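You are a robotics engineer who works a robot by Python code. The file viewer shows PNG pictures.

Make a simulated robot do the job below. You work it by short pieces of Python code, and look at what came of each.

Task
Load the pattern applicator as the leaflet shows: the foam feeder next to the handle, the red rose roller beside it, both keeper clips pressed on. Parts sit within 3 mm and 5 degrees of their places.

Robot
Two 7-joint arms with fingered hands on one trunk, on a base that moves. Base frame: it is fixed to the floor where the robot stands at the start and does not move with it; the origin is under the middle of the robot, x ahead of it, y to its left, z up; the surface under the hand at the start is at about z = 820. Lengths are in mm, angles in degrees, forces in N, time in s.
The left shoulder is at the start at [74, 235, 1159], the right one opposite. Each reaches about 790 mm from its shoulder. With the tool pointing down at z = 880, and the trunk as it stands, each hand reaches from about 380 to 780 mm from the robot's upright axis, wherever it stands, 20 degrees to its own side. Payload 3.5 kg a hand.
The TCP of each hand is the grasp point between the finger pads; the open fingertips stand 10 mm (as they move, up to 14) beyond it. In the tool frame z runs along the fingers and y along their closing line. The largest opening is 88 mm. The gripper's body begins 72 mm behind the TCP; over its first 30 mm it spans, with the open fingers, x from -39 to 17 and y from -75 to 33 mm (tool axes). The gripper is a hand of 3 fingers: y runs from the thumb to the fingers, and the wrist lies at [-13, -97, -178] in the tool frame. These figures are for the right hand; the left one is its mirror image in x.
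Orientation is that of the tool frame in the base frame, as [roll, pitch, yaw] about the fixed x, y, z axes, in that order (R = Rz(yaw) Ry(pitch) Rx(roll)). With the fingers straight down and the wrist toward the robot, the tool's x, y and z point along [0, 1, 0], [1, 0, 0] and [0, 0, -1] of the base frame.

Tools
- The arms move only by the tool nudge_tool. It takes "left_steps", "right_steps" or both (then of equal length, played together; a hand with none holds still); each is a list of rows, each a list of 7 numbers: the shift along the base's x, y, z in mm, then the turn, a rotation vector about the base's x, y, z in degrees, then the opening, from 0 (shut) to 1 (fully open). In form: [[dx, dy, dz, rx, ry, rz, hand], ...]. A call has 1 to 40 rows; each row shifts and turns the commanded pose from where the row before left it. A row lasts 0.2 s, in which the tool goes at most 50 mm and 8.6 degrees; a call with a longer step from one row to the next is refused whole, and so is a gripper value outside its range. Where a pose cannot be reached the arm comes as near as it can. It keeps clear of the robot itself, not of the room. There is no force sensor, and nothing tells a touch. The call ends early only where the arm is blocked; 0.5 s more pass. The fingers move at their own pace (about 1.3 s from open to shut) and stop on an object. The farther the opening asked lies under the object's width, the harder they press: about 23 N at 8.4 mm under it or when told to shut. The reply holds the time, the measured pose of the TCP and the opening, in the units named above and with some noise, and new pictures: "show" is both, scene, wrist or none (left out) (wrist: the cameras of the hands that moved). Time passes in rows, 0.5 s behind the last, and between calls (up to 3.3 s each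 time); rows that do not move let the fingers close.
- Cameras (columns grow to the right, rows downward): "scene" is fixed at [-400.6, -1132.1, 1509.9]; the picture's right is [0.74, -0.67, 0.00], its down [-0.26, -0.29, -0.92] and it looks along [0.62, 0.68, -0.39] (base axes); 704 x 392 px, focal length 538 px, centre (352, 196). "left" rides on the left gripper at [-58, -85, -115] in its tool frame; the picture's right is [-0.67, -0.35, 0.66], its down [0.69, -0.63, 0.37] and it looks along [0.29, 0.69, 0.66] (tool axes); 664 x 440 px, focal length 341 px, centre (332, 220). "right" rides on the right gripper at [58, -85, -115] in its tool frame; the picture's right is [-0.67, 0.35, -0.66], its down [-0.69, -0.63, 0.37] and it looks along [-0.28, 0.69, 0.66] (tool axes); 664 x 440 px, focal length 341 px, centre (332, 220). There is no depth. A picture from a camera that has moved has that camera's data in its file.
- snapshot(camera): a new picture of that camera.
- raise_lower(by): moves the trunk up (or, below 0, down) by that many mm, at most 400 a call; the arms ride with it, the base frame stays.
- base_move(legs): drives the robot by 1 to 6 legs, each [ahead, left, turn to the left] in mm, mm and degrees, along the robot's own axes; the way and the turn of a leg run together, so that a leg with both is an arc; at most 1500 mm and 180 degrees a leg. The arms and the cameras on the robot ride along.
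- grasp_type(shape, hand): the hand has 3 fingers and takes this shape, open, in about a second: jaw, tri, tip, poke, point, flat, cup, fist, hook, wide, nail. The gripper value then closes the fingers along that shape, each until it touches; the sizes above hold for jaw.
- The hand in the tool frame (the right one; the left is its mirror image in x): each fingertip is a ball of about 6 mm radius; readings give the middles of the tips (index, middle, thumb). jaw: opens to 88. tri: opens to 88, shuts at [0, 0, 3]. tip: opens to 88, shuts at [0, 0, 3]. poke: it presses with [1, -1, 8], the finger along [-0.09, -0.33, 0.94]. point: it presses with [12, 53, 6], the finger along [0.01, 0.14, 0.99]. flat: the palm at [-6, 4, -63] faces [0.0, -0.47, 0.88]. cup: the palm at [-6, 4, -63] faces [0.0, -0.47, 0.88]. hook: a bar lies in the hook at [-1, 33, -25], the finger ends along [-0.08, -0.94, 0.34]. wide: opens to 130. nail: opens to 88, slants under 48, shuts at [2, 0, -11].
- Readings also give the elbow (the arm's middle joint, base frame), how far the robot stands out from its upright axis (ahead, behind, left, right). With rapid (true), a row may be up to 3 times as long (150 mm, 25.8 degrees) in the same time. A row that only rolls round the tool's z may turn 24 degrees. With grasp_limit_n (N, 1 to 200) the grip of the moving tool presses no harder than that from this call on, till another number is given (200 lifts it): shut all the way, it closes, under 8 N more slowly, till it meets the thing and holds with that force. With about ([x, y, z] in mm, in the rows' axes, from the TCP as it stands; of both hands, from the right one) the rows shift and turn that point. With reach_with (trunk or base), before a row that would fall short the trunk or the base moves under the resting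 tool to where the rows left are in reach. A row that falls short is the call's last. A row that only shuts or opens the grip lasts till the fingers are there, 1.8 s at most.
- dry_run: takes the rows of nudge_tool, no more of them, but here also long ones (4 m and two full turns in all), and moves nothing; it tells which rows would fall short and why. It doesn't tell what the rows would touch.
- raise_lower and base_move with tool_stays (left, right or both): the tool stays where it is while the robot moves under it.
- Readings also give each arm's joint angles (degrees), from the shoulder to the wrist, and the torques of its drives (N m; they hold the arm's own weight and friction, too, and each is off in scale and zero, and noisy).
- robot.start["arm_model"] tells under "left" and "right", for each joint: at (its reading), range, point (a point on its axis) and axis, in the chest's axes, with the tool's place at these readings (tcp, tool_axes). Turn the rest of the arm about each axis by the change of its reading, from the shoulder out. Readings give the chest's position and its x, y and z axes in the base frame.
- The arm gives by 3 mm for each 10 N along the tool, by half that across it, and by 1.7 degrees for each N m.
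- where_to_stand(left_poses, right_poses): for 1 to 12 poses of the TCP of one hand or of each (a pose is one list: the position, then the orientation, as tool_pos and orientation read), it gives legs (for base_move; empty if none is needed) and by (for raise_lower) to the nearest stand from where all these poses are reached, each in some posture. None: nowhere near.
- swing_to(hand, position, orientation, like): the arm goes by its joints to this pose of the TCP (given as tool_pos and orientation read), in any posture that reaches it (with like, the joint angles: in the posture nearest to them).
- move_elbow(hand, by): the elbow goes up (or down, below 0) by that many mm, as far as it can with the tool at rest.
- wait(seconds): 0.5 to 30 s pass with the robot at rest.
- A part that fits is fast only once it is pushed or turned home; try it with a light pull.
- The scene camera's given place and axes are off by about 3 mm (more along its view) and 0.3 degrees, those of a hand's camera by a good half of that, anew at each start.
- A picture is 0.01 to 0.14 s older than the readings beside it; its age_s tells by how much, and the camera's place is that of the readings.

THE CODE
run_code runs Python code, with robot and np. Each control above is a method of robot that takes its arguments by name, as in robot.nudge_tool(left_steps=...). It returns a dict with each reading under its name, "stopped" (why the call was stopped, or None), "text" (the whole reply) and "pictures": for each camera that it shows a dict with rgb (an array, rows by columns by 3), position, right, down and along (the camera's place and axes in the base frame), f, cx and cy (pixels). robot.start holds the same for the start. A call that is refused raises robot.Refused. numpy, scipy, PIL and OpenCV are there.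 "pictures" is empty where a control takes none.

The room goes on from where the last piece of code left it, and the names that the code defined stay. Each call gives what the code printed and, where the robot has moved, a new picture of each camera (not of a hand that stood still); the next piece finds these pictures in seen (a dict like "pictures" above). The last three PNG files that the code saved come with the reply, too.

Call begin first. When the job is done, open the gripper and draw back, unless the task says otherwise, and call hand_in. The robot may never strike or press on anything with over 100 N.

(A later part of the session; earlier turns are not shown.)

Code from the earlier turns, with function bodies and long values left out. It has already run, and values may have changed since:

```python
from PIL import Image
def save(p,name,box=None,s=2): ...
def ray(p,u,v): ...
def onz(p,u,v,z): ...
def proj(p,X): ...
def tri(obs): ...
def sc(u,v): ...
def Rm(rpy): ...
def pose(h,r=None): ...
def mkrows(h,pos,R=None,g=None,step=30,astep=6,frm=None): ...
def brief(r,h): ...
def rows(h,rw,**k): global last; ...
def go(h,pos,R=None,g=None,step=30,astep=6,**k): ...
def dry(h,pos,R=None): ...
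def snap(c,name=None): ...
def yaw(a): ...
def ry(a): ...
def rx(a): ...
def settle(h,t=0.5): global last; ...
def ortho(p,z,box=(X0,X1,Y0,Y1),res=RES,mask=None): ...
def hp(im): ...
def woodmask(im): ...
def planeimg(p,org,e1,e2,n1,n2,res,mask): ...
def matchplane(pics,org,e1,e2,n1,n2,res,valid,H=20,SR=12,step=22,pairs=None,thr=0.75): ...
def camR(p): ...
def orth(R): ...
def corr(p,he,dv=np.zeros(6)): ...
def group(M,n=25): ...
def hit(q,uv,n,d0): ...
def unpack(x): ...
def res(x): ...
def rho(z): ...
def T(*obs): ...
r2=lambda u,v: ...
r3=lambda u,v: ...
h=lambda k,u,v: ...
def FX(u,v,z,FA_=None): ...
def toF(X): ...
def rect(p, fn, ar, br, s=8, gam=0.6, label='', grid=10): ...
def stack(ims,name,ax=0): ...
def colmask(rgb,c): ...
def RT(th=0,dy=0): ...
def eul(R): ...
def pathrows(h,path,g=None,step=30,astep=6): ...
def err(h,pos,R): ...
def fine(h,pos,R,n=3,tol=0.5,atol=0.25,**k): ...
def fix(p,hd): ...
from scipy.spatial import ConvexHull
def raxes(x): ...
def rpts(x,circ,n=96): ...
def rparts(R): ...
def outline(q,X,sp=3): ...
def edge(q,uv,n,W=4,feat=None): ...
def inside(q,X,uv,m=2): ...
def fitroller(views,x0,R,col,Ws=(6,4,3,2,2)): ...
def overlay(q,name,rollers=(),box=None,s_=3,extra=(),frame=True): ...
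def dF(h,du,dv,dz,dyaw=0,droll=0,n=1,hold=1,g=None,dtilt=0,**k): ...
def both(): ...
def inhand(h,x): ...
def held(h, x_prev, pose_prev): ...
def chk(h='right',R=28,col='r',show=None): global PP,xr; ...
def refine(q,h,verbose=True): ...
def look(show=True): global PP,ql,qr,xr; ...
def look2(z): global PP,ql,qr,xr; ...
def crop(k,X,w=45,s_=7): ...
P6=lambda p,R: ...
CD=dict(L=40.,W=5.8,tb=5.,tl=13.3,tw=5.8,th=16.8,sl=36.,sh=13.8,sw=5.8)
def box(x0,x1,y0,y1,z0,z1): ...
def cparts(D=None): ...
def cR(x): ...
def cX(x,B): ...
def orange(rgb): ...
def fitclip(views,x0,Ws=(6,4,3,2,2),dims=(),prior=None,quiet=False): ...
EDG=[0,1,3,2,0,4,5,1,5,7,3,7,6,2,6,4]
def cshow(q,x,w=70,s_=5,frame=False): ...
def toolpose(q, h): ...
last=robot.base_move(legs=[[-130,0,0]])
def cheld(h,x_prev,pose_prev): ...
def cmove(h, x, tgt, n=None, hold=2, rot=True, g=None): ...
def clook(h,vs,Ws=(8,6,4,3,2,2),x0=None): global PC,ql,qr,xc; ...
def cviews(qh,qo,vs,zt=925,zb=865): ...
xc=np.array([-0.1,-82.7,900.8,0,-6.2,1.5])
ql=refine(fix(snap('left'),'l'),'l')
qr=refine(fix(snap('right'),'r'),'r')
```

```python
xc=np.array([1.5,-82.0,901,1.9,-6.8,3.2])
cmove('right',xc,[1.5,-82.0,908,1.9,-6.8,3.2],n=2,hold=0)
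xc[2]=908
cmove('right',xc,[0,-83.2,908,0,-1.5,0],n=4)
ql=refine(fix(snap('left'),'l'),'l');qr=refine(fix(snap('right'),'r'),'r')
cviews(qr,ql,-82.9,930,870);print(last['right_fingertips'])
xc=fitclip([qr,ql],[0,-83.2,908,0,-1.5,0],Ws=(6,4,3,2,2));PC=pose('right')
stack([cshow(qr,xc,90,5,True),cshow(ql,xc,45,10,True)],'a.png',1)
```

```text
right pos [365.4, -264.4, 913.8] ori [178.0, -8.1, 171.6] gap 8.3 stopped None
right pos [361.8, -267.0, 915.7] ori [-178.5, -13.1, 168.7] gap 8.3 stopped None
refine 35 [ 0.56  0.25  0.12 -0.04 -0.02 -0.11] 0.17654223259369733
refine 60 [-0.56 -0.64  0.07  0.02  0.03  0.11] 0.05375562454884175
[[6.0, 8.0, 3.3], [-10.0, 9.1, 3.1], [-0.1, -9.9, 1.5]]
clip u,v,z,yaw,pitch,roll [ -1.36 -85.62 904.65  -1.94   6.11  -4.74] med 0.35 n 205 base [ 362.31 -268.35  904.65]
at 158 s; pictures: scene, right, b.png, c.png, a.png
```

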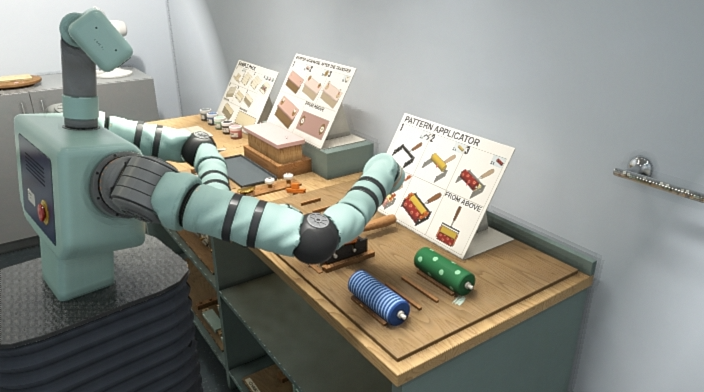

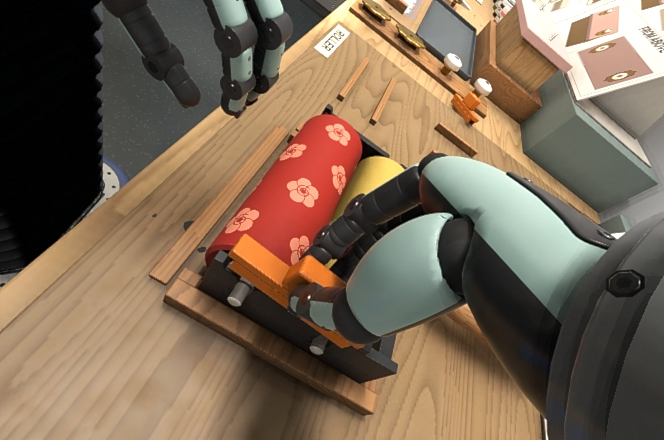

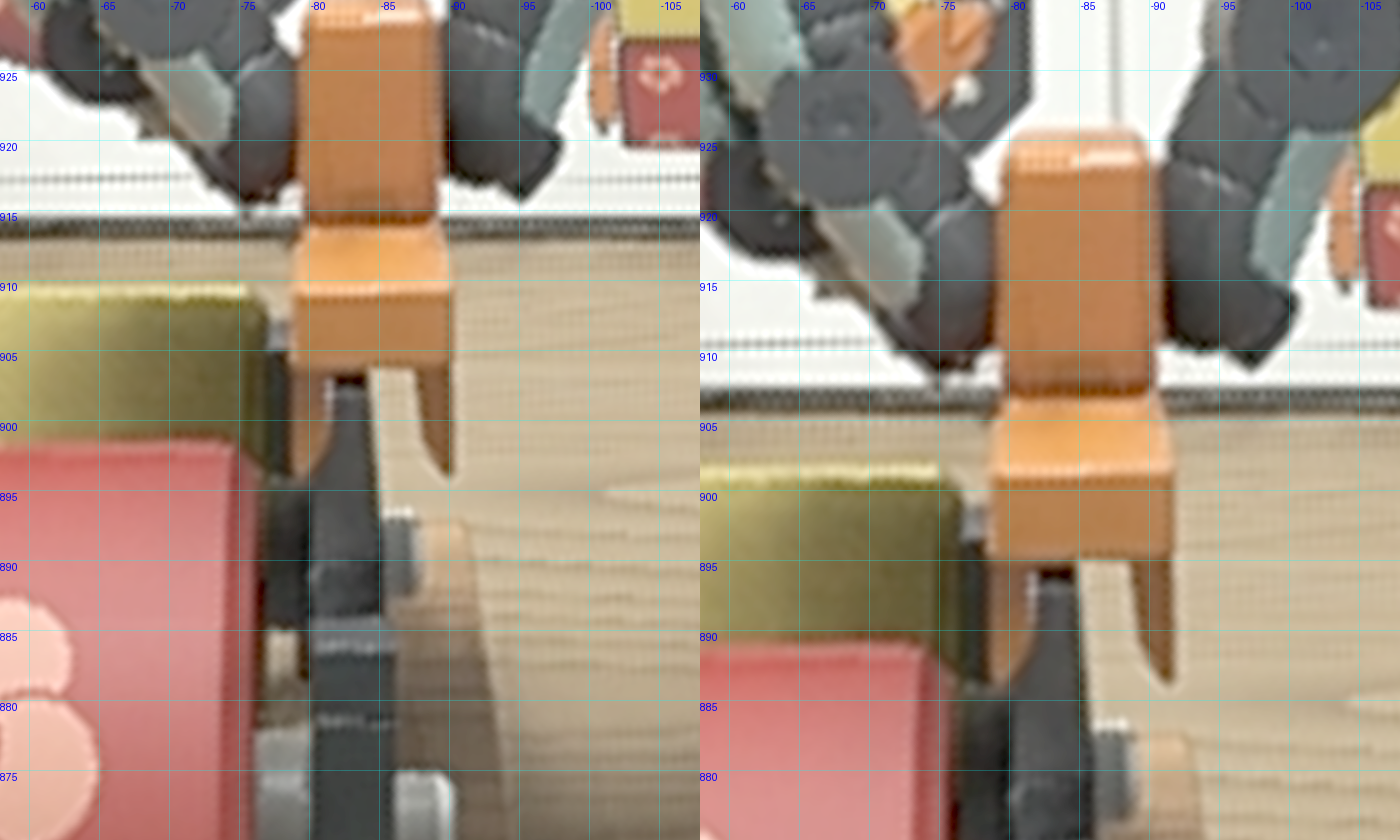

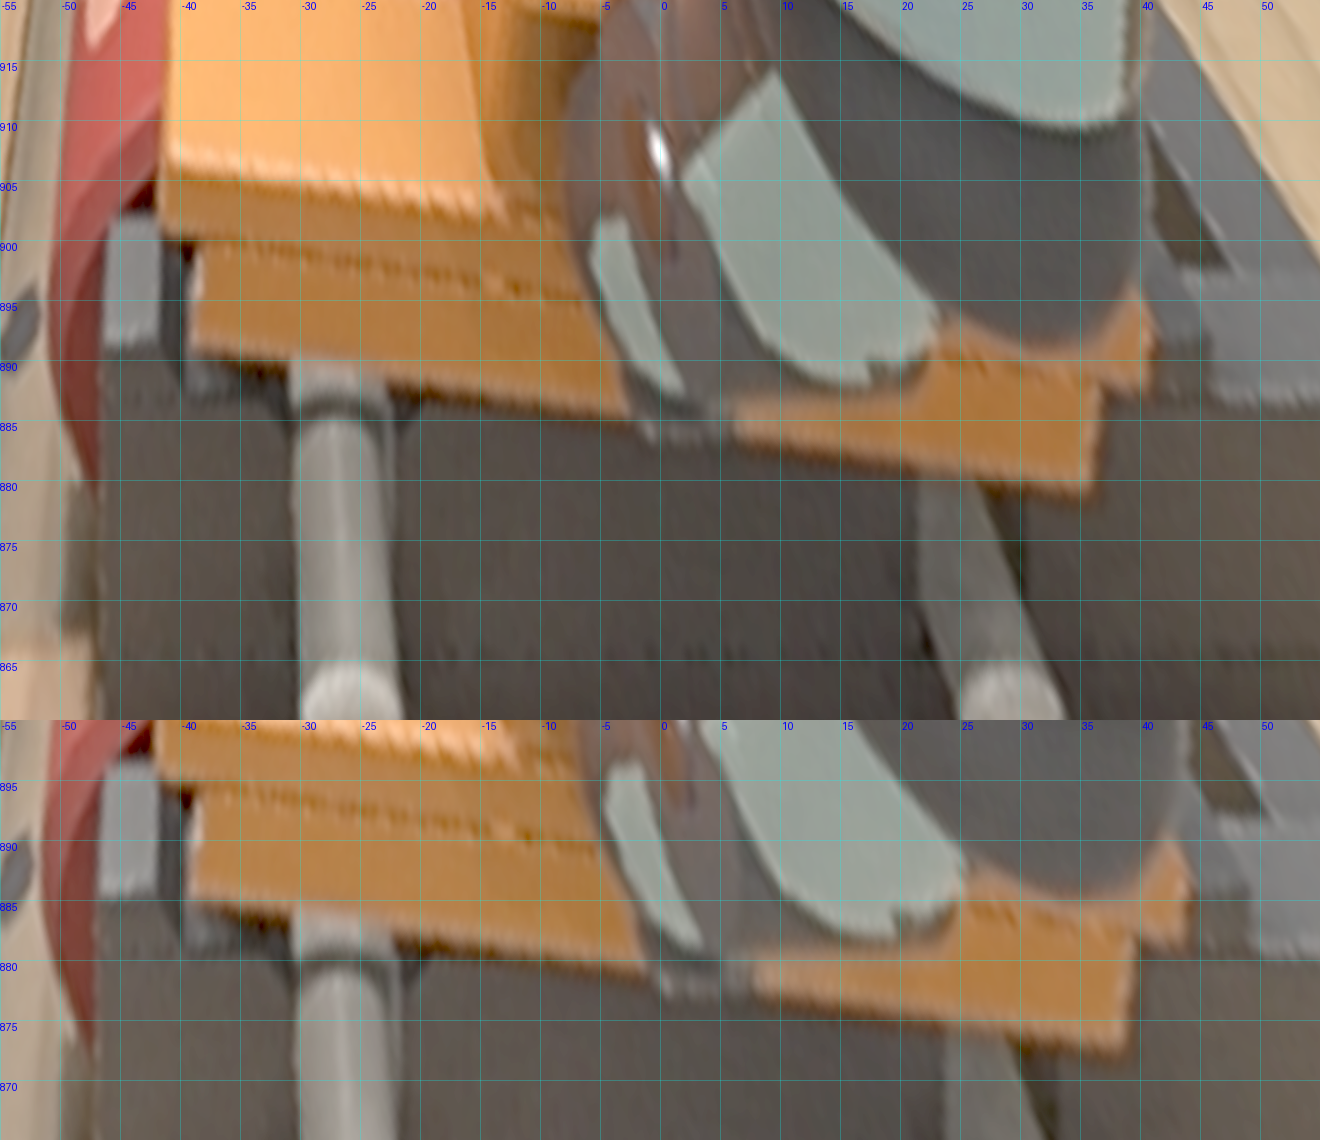

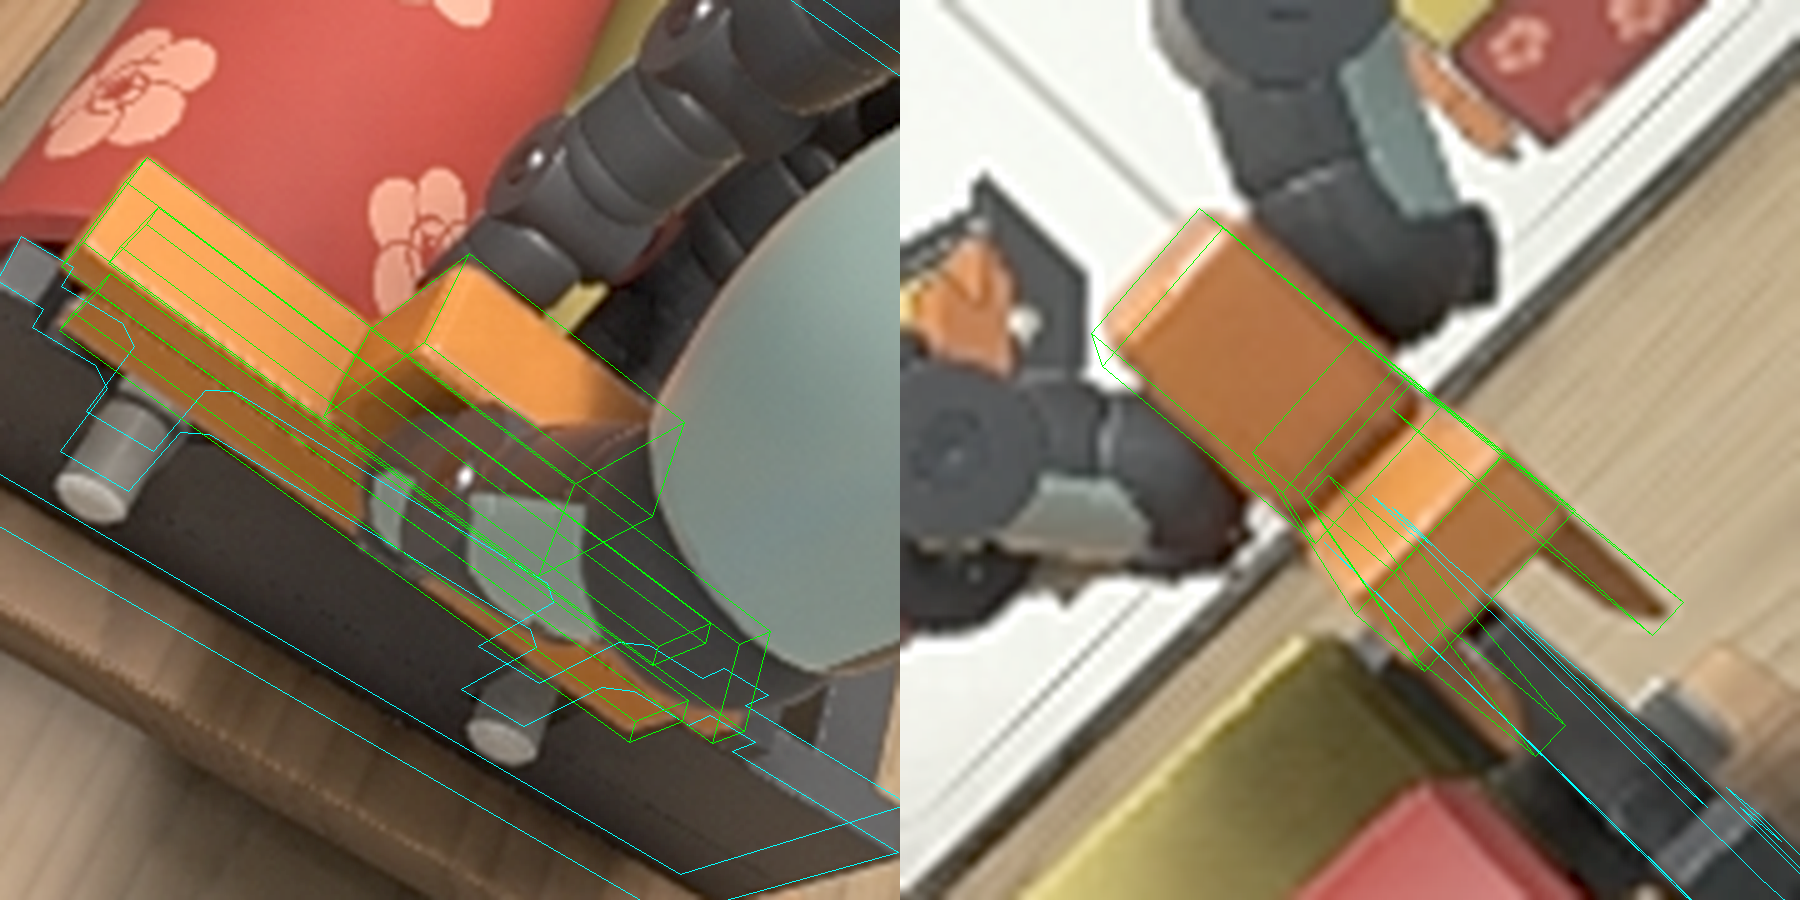

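```python
def cparts(D=None):
    D=D or CD
    def prism(x0,x1,yz): return np.array([[x,y,z] for x in(x0,x1) for y,z in yz],float)
    w=D['sw'];sk=[(w,-D['tb']),(w,-D['sh']),(w-0.4,-D['sh']),(w-2.3,-D['sh']+2.8),(w-2.3,-D['tb'])]
    c=1.0;tab=np.concatenate([np.array([[sx*(D['tl']-a),sy*(D['tw']-b),z] for sx in(-1,1) for sy in(-1,1)]) for a,b,z in((0,c,0),(c,0,0),(0,c,D['th']-c),(c,0,D['th']-c),(c,c,D['th']))])
    return [box(-D['L'],D['L'],-D['W'],D['W'],-D['tb'],0),tab,prism(-D['sl'],D['sl'],sk),prism(-D['sl'],D['sl'],[(-y,z) for y,z in sk])]
def cshow(q,x,w=70,s_=5,frame=False):
    u,v=proj(q,FX(*x[:3]));u,v=int(u),int(v);ex=[]
    for i,b in enumerate(cparts()):
        X=cX(x,b)
        if i==0: ex.append(X[EDG])
        else:
            hv=ConvexHull(proj(q,X)).vertices;ex.append(X[np.r_[hv,hv[0]]])
    overlay(q,'t.tmp.bmp',box=(u-w,v-w,u+w,v+w),s_=s_,extra=ex,frame=frame)
    return np.array(Image.open('t.tmp.bmp'))
CD.update(tw=5.7,th=17.5,tb=5.2,sh=13.8)
fitclip([qr,ql],[-1.4,-85.3,905.3,-1.5,6,-0.3],Ws=(2,2,2))
xc=np.array([-2.0,-85.3,905.3,-1.5,6,-0.3])
cmove('right',xc,[0,-83.2,905,0,0,0],n=4)
ql=refine(fix(snap('left'),'l'),'l');qr=refine(fix(snap('right'),'r'),'r')
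cviews(qr,ql,-82.9,930,870);print(last['right_fingertips'])
xc=fitclip([qr,ql],[0,-83.2,905,0,0,0],Ws=(4,3,2,2));PC=pose('right')
stack([cshow(qr,xc,90,5,True),cshow(ql,xc,45,10,True)],'a.png',1)
```

```text
clip u,v,z,yaw,pitch,roll [ -1.54 -85.58 904.74  -1.88   4.9   -4.68] med 0.53 n 205 base [ 362.13 -268.29  904.74]
right pos [364.5, -265.4, 914.6] ori [-179.1, -7.2, 170.4] gap 8.3 stopped None
refine 37 [ 0.51  0.51  0.22 -0.05 -0.   -0.15] 0.2230471445053297
refine 36 [-0.89  0.33 -0.75 -0.02  0.01  0.  ] 0.055948784120971595
[[6.0, 8.0, 3.3], [-10.0, 9.1, 3.1], [-0.1, -9.9, 1.5]]
clip u,v,z,yaw,pitch,roll [  0.7  -83.74 903.25  -1.03  -1.42  -4.31] med 0.47 n 216 base [ 364.6  -266.77  903.25]
at 160 s; pictures: scene, right, b.png, c.png, a.png
```

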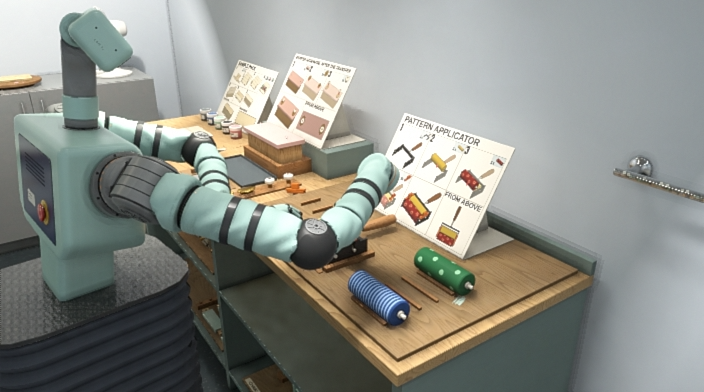

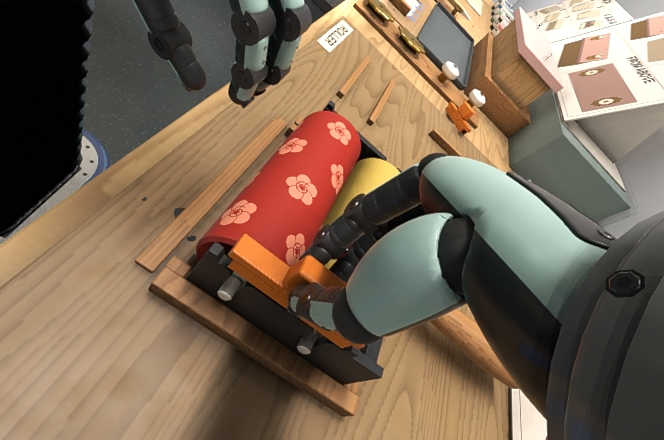

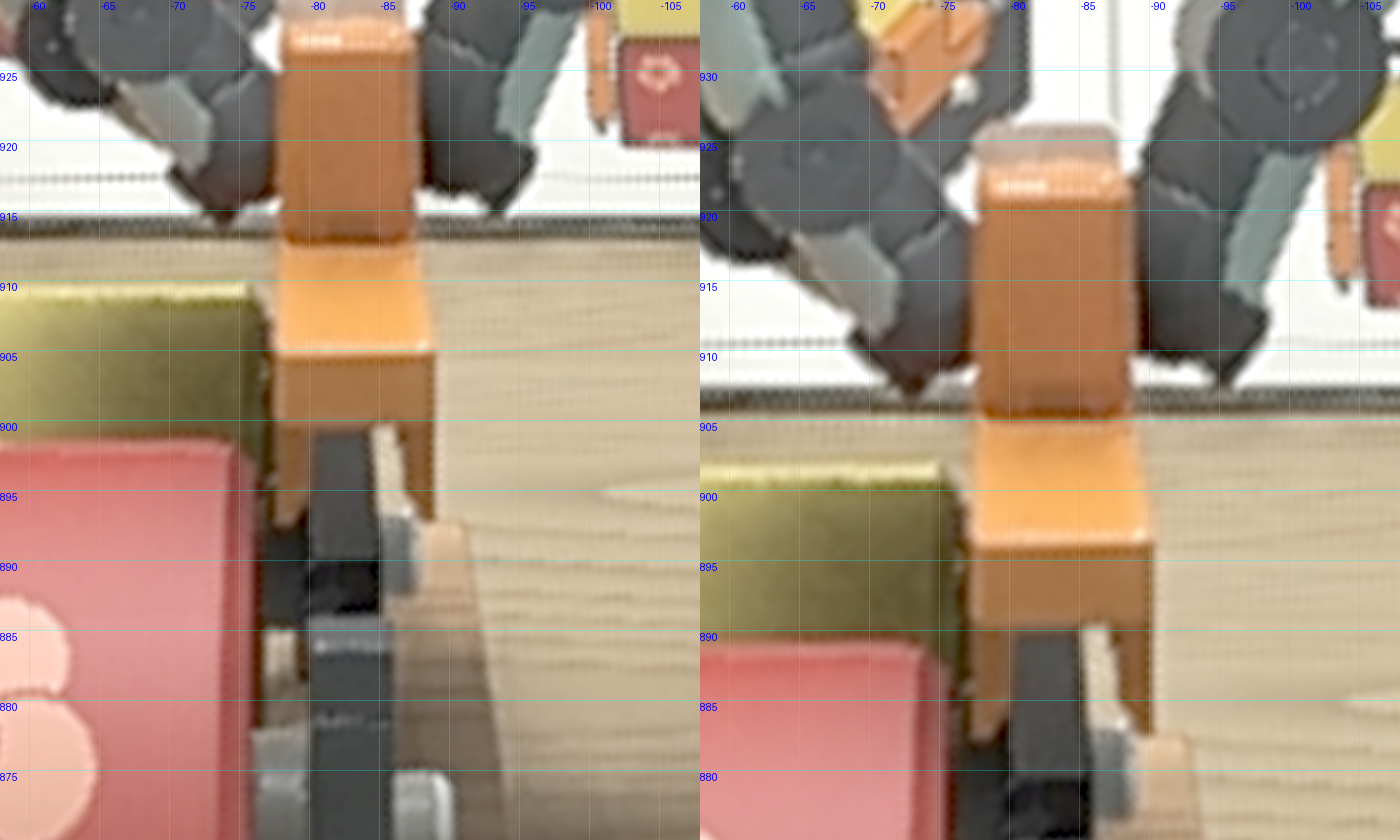

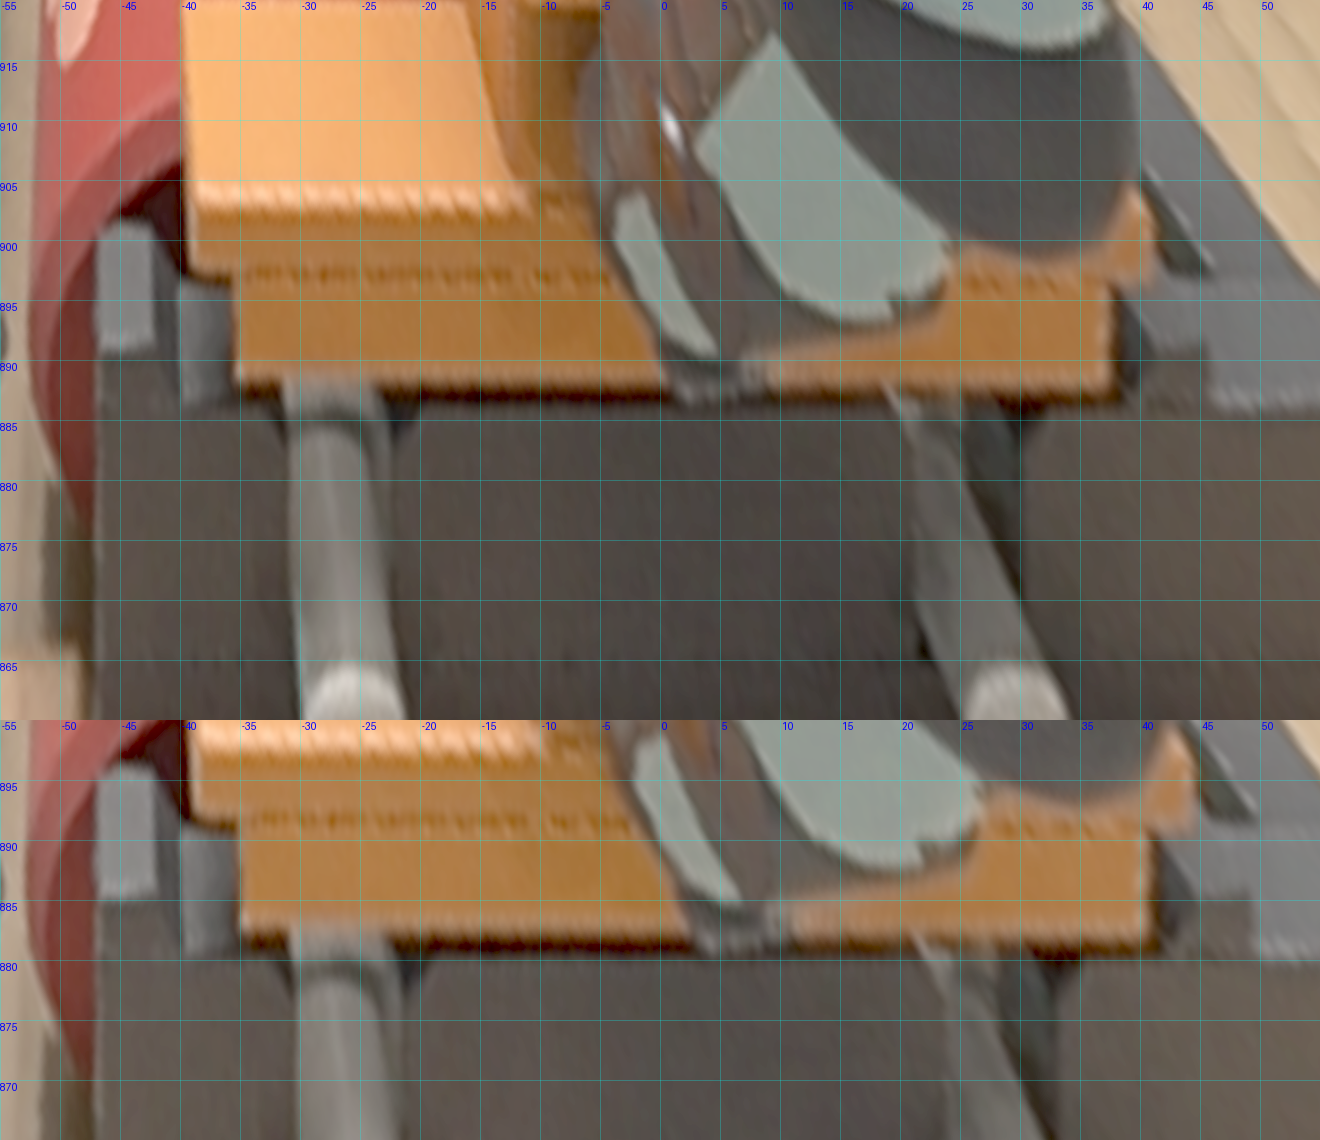

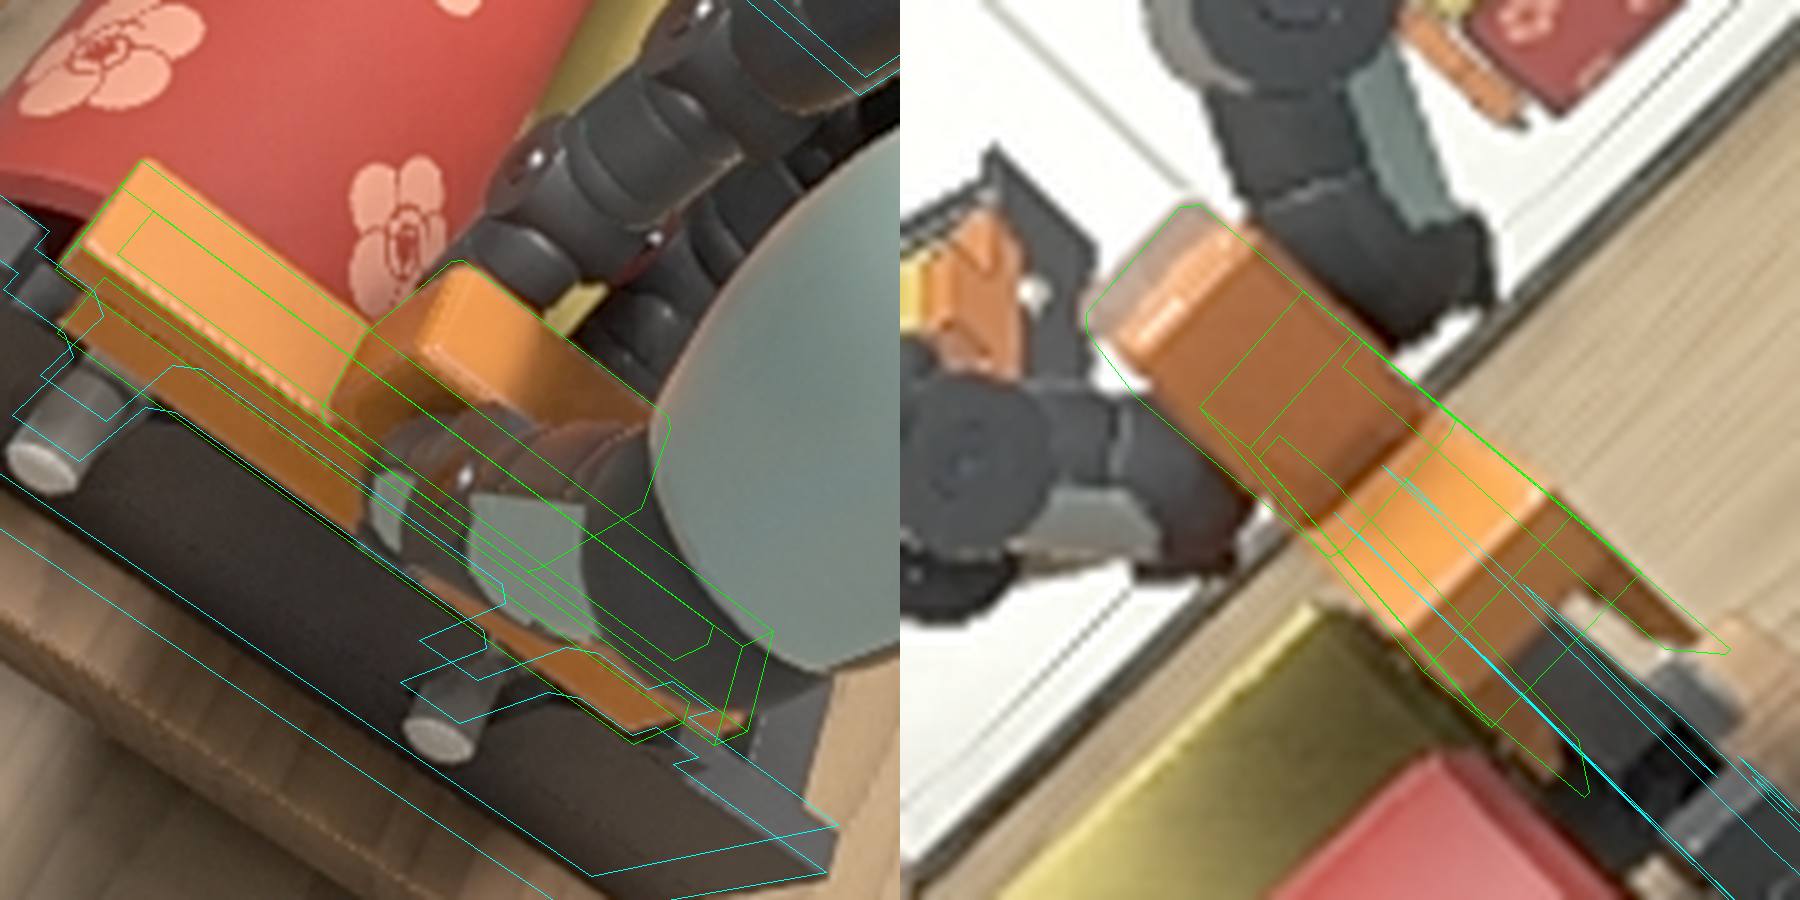

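```python
dF('right',0.2,-0.2,-10,n=5,dyaw=-0.2,hold=1)
ql=refine(fix(snap('left'),'l'),'l');qr=refine(fix(snap('right'),'r'),'r')
cviews(qr,ql,-82.9,920,860);print(last['right_fingertips'])
```

```text
right pos [364.2, -265.0, 903.8] ori [-179.1, -7.4, 170.3] gap 8.3 stopped None
  F: [  0.05 -82.04 903.8 ]
refine 32 [ 0.89 -0.2  -0.1  -0.02 -0.03 -0.06] 0.15036460923405492
refine 50 [-0.03 -0.44 -0.68  0.14  0.1  -0.01] 0.13097035699473736
[[6.0, 8.0, 3.3], [-10.0, 9.1, 3.1], [-0.1, -9.9, 1.5]]
at 161 s; pictures: scene, right, b.png, c.png
```

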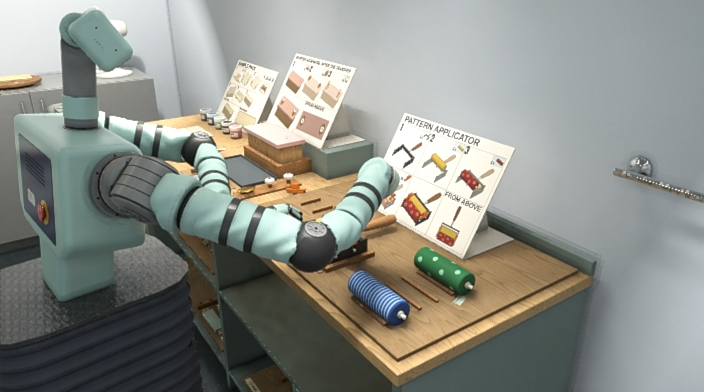

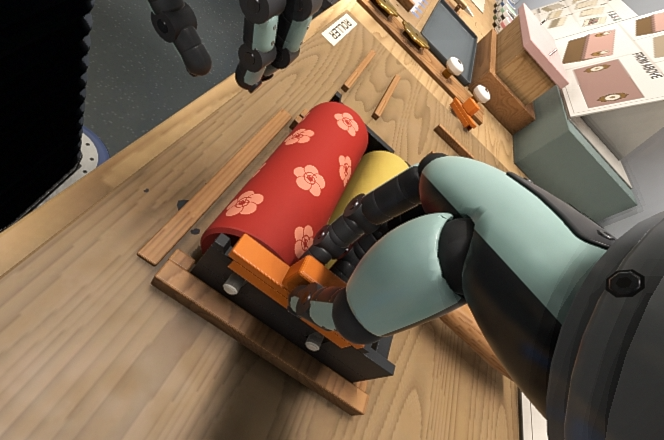

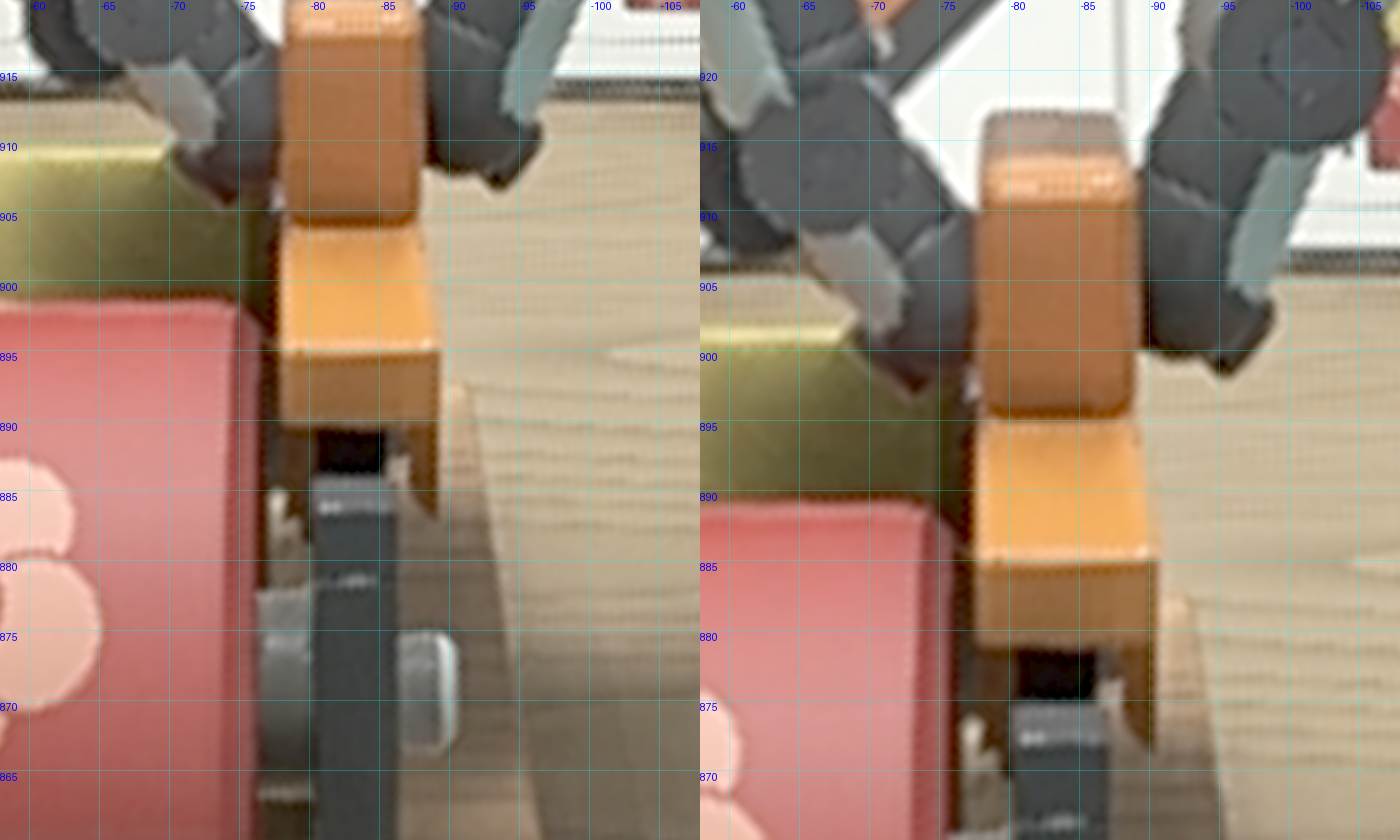

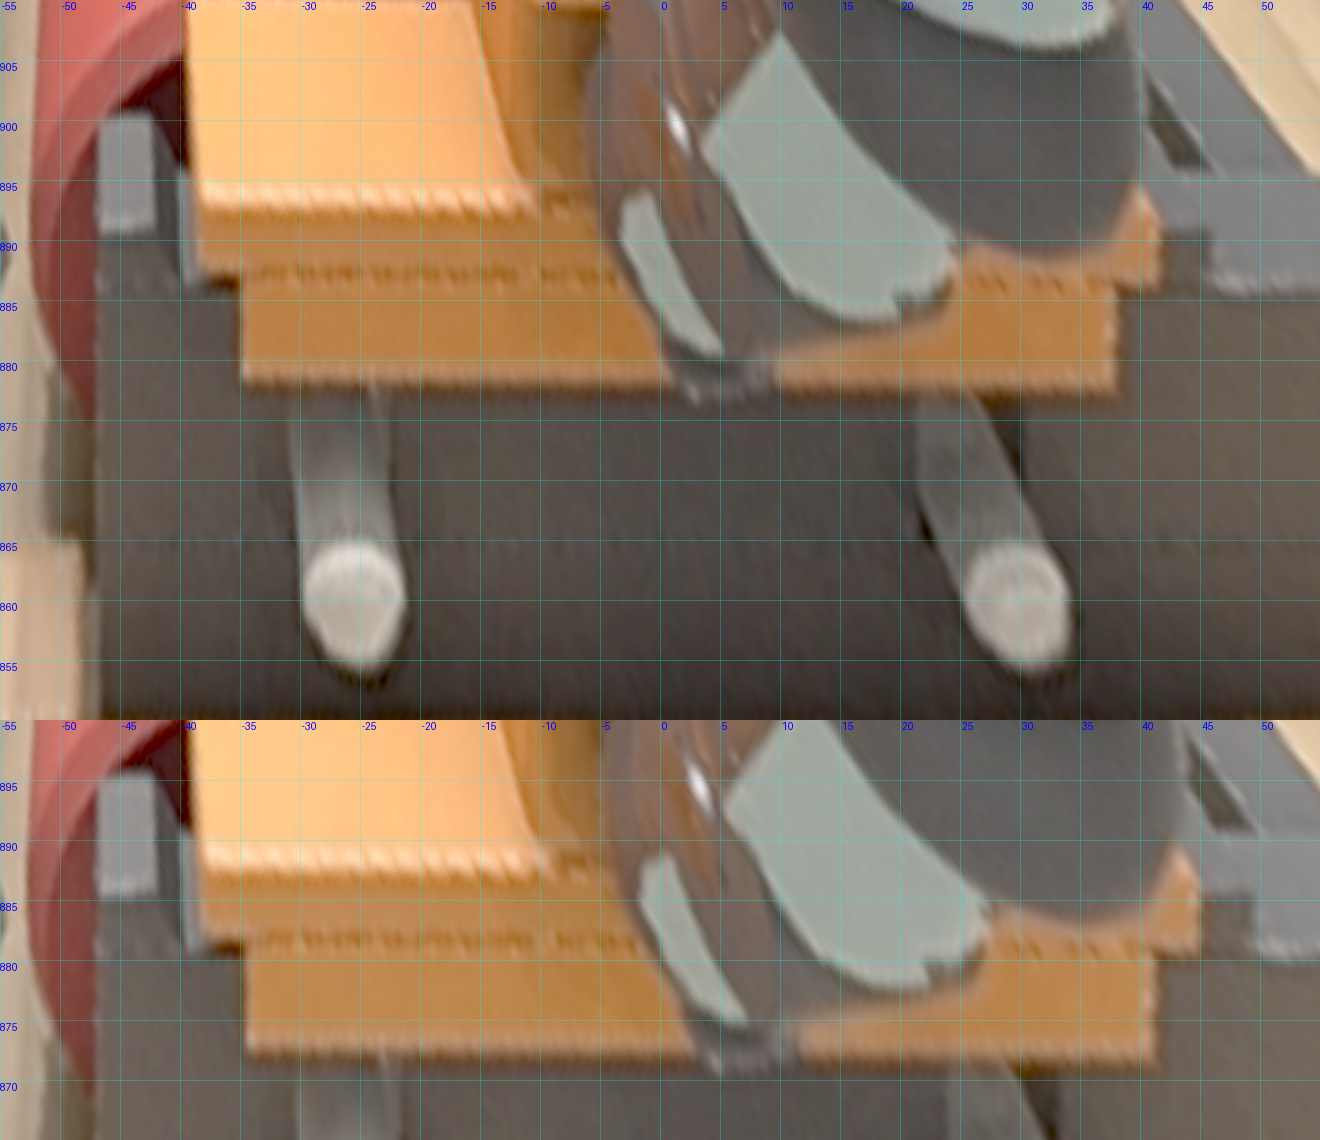

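```python
dF('right',-0.2,0.2,-6,n=4,hold=1)
ql=refine(fix(snap('left'),'l'),'l');qr=refine(fix(snap('right'),'r'),'r')
cviews(qr,ql,-82.9,920,860);print(last['right_fingertips'],last['right_joint torques'])
```

```text
right pos [364.5, -264.5, 899.2] ori [-179.1, -7.3, 170.3] gap 8.2 stopped None
  F: [  0.28 -81.5  899.2 ]
refine 29 [ 0.69  0.04  0.05 -0.03 -0.01 -0.09] 0.15759253723545896
refine 53 [ 0.17  1.13 -0.57  0.08  0.07  0.08] 0.12498367776386488
[[6.0, 8.0, 3.3], [-9.0, 8.4, 3.1], [1.1, -10.4, 1.9]] [10.94, 7.22, 5.7, 2.48, 0.45, 0.37, 0.08]
at 162 s; pictures: scene, right, b.png, c.png
```

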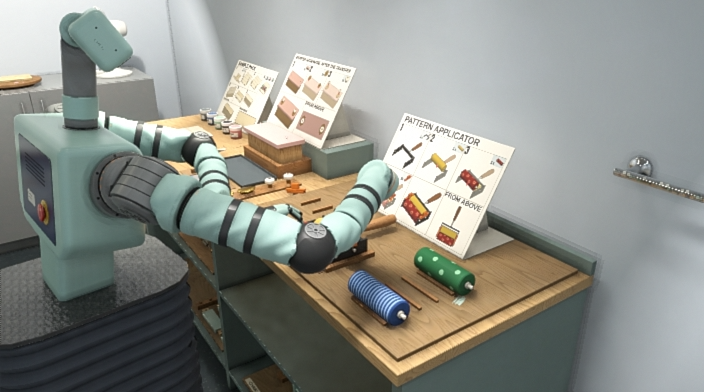

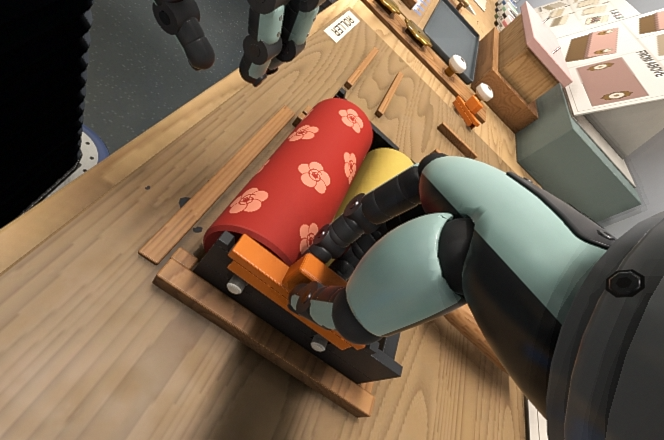

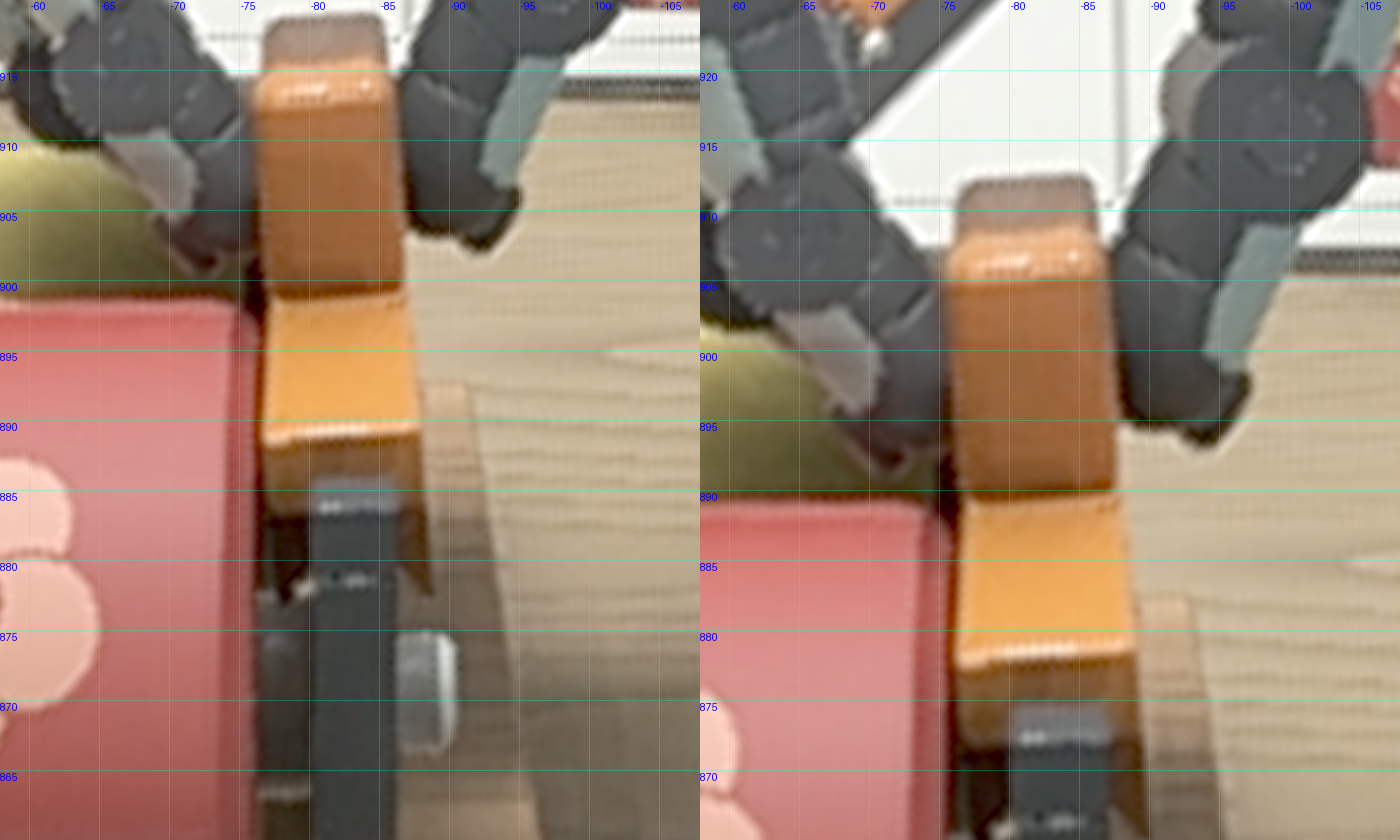

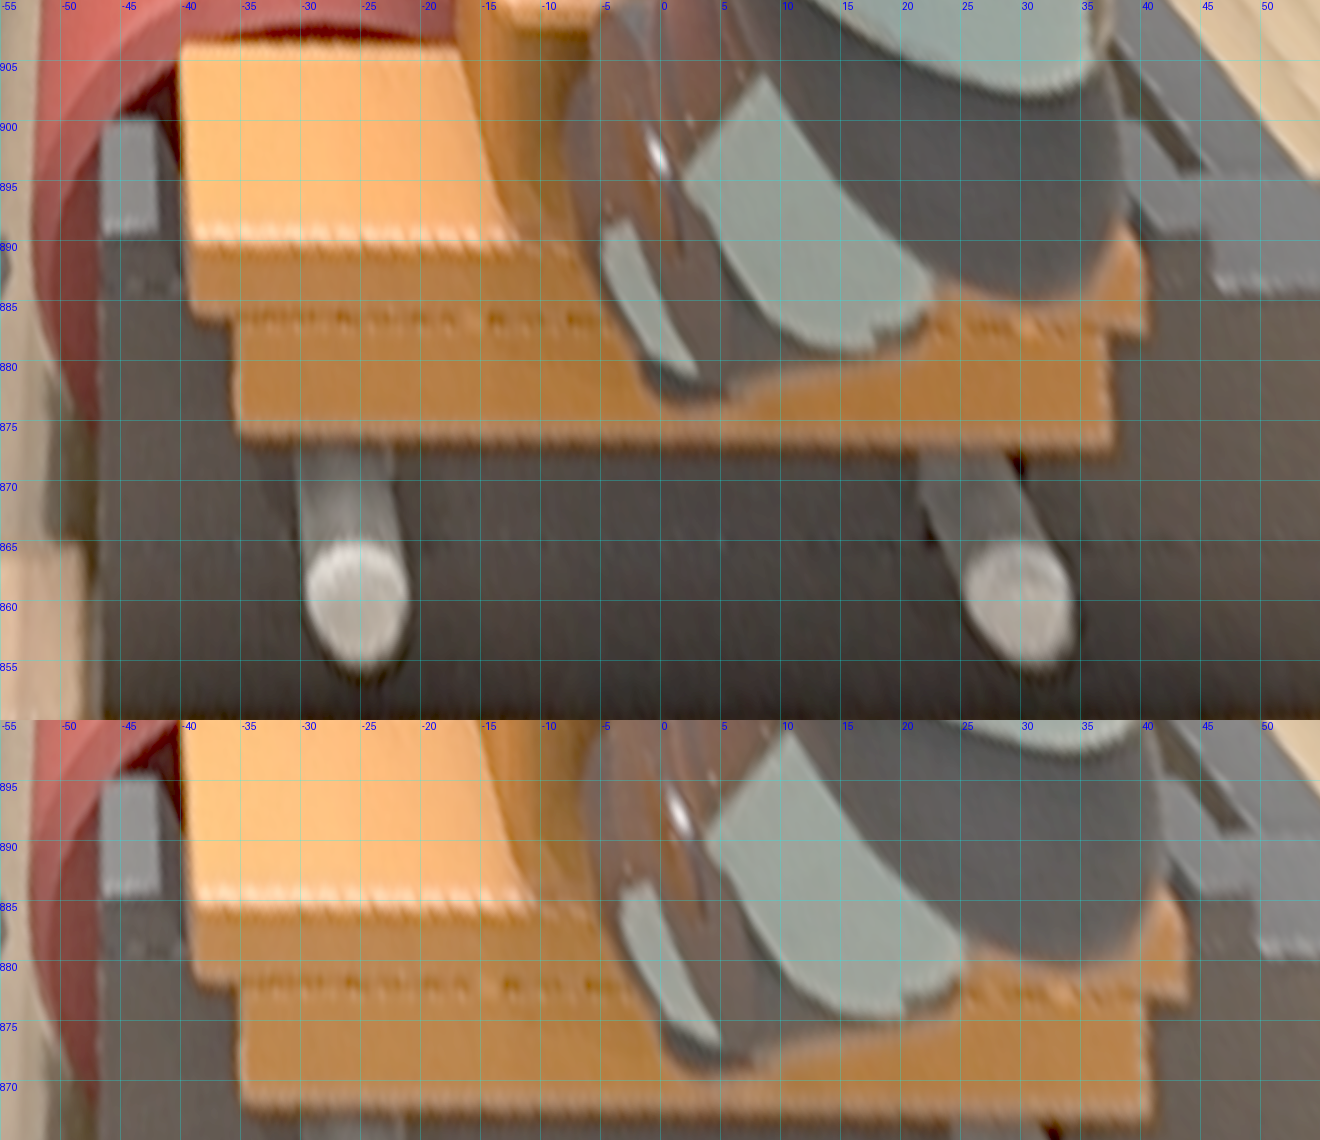

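```python
dF('right',0,-1.2,0,n=1,hold=1);dF('right',0,0,-4,n=4,hold=1)
ql=refine(fix(snap('left'),'l'),'l');qr=refine(fix(snap('right'),'r'),'r')
cviews(qr,ql,-82.9,920,860);print(last['right_fingertips'],last['right_joint torques'])
```

```text
right pos [364.5, -265.3, 898.2] ori [-179.1, -7.3, 170.3] gap 8.2 stopped None
  F: [  0.39 -82.3  898.2 ]
right pos [362.8, -264.6, 898.0] ori [-179.2, -7.3, 170.3] gap 8.6 stopped None
  F: [ -1.39 -81.84 898.  ]
refine 31 [ 0.83 -0.09  0.   -0.03 -0.02 -0.07] 0.20133688440074593
refine 47 [ 0.32  1.81 -0.74  0.12  0.04  0.08] 0.11003120013577927
[[5.4, 9.0, 3.1], [-8.9, 9.1, 3.3], [1.1, -10.4, 1.9]] [9.05, 6.54, 3.53, 1.8, -0.16, -0.15, 0.07]
at 164 s; pictures: scene, b.png, c.png
```

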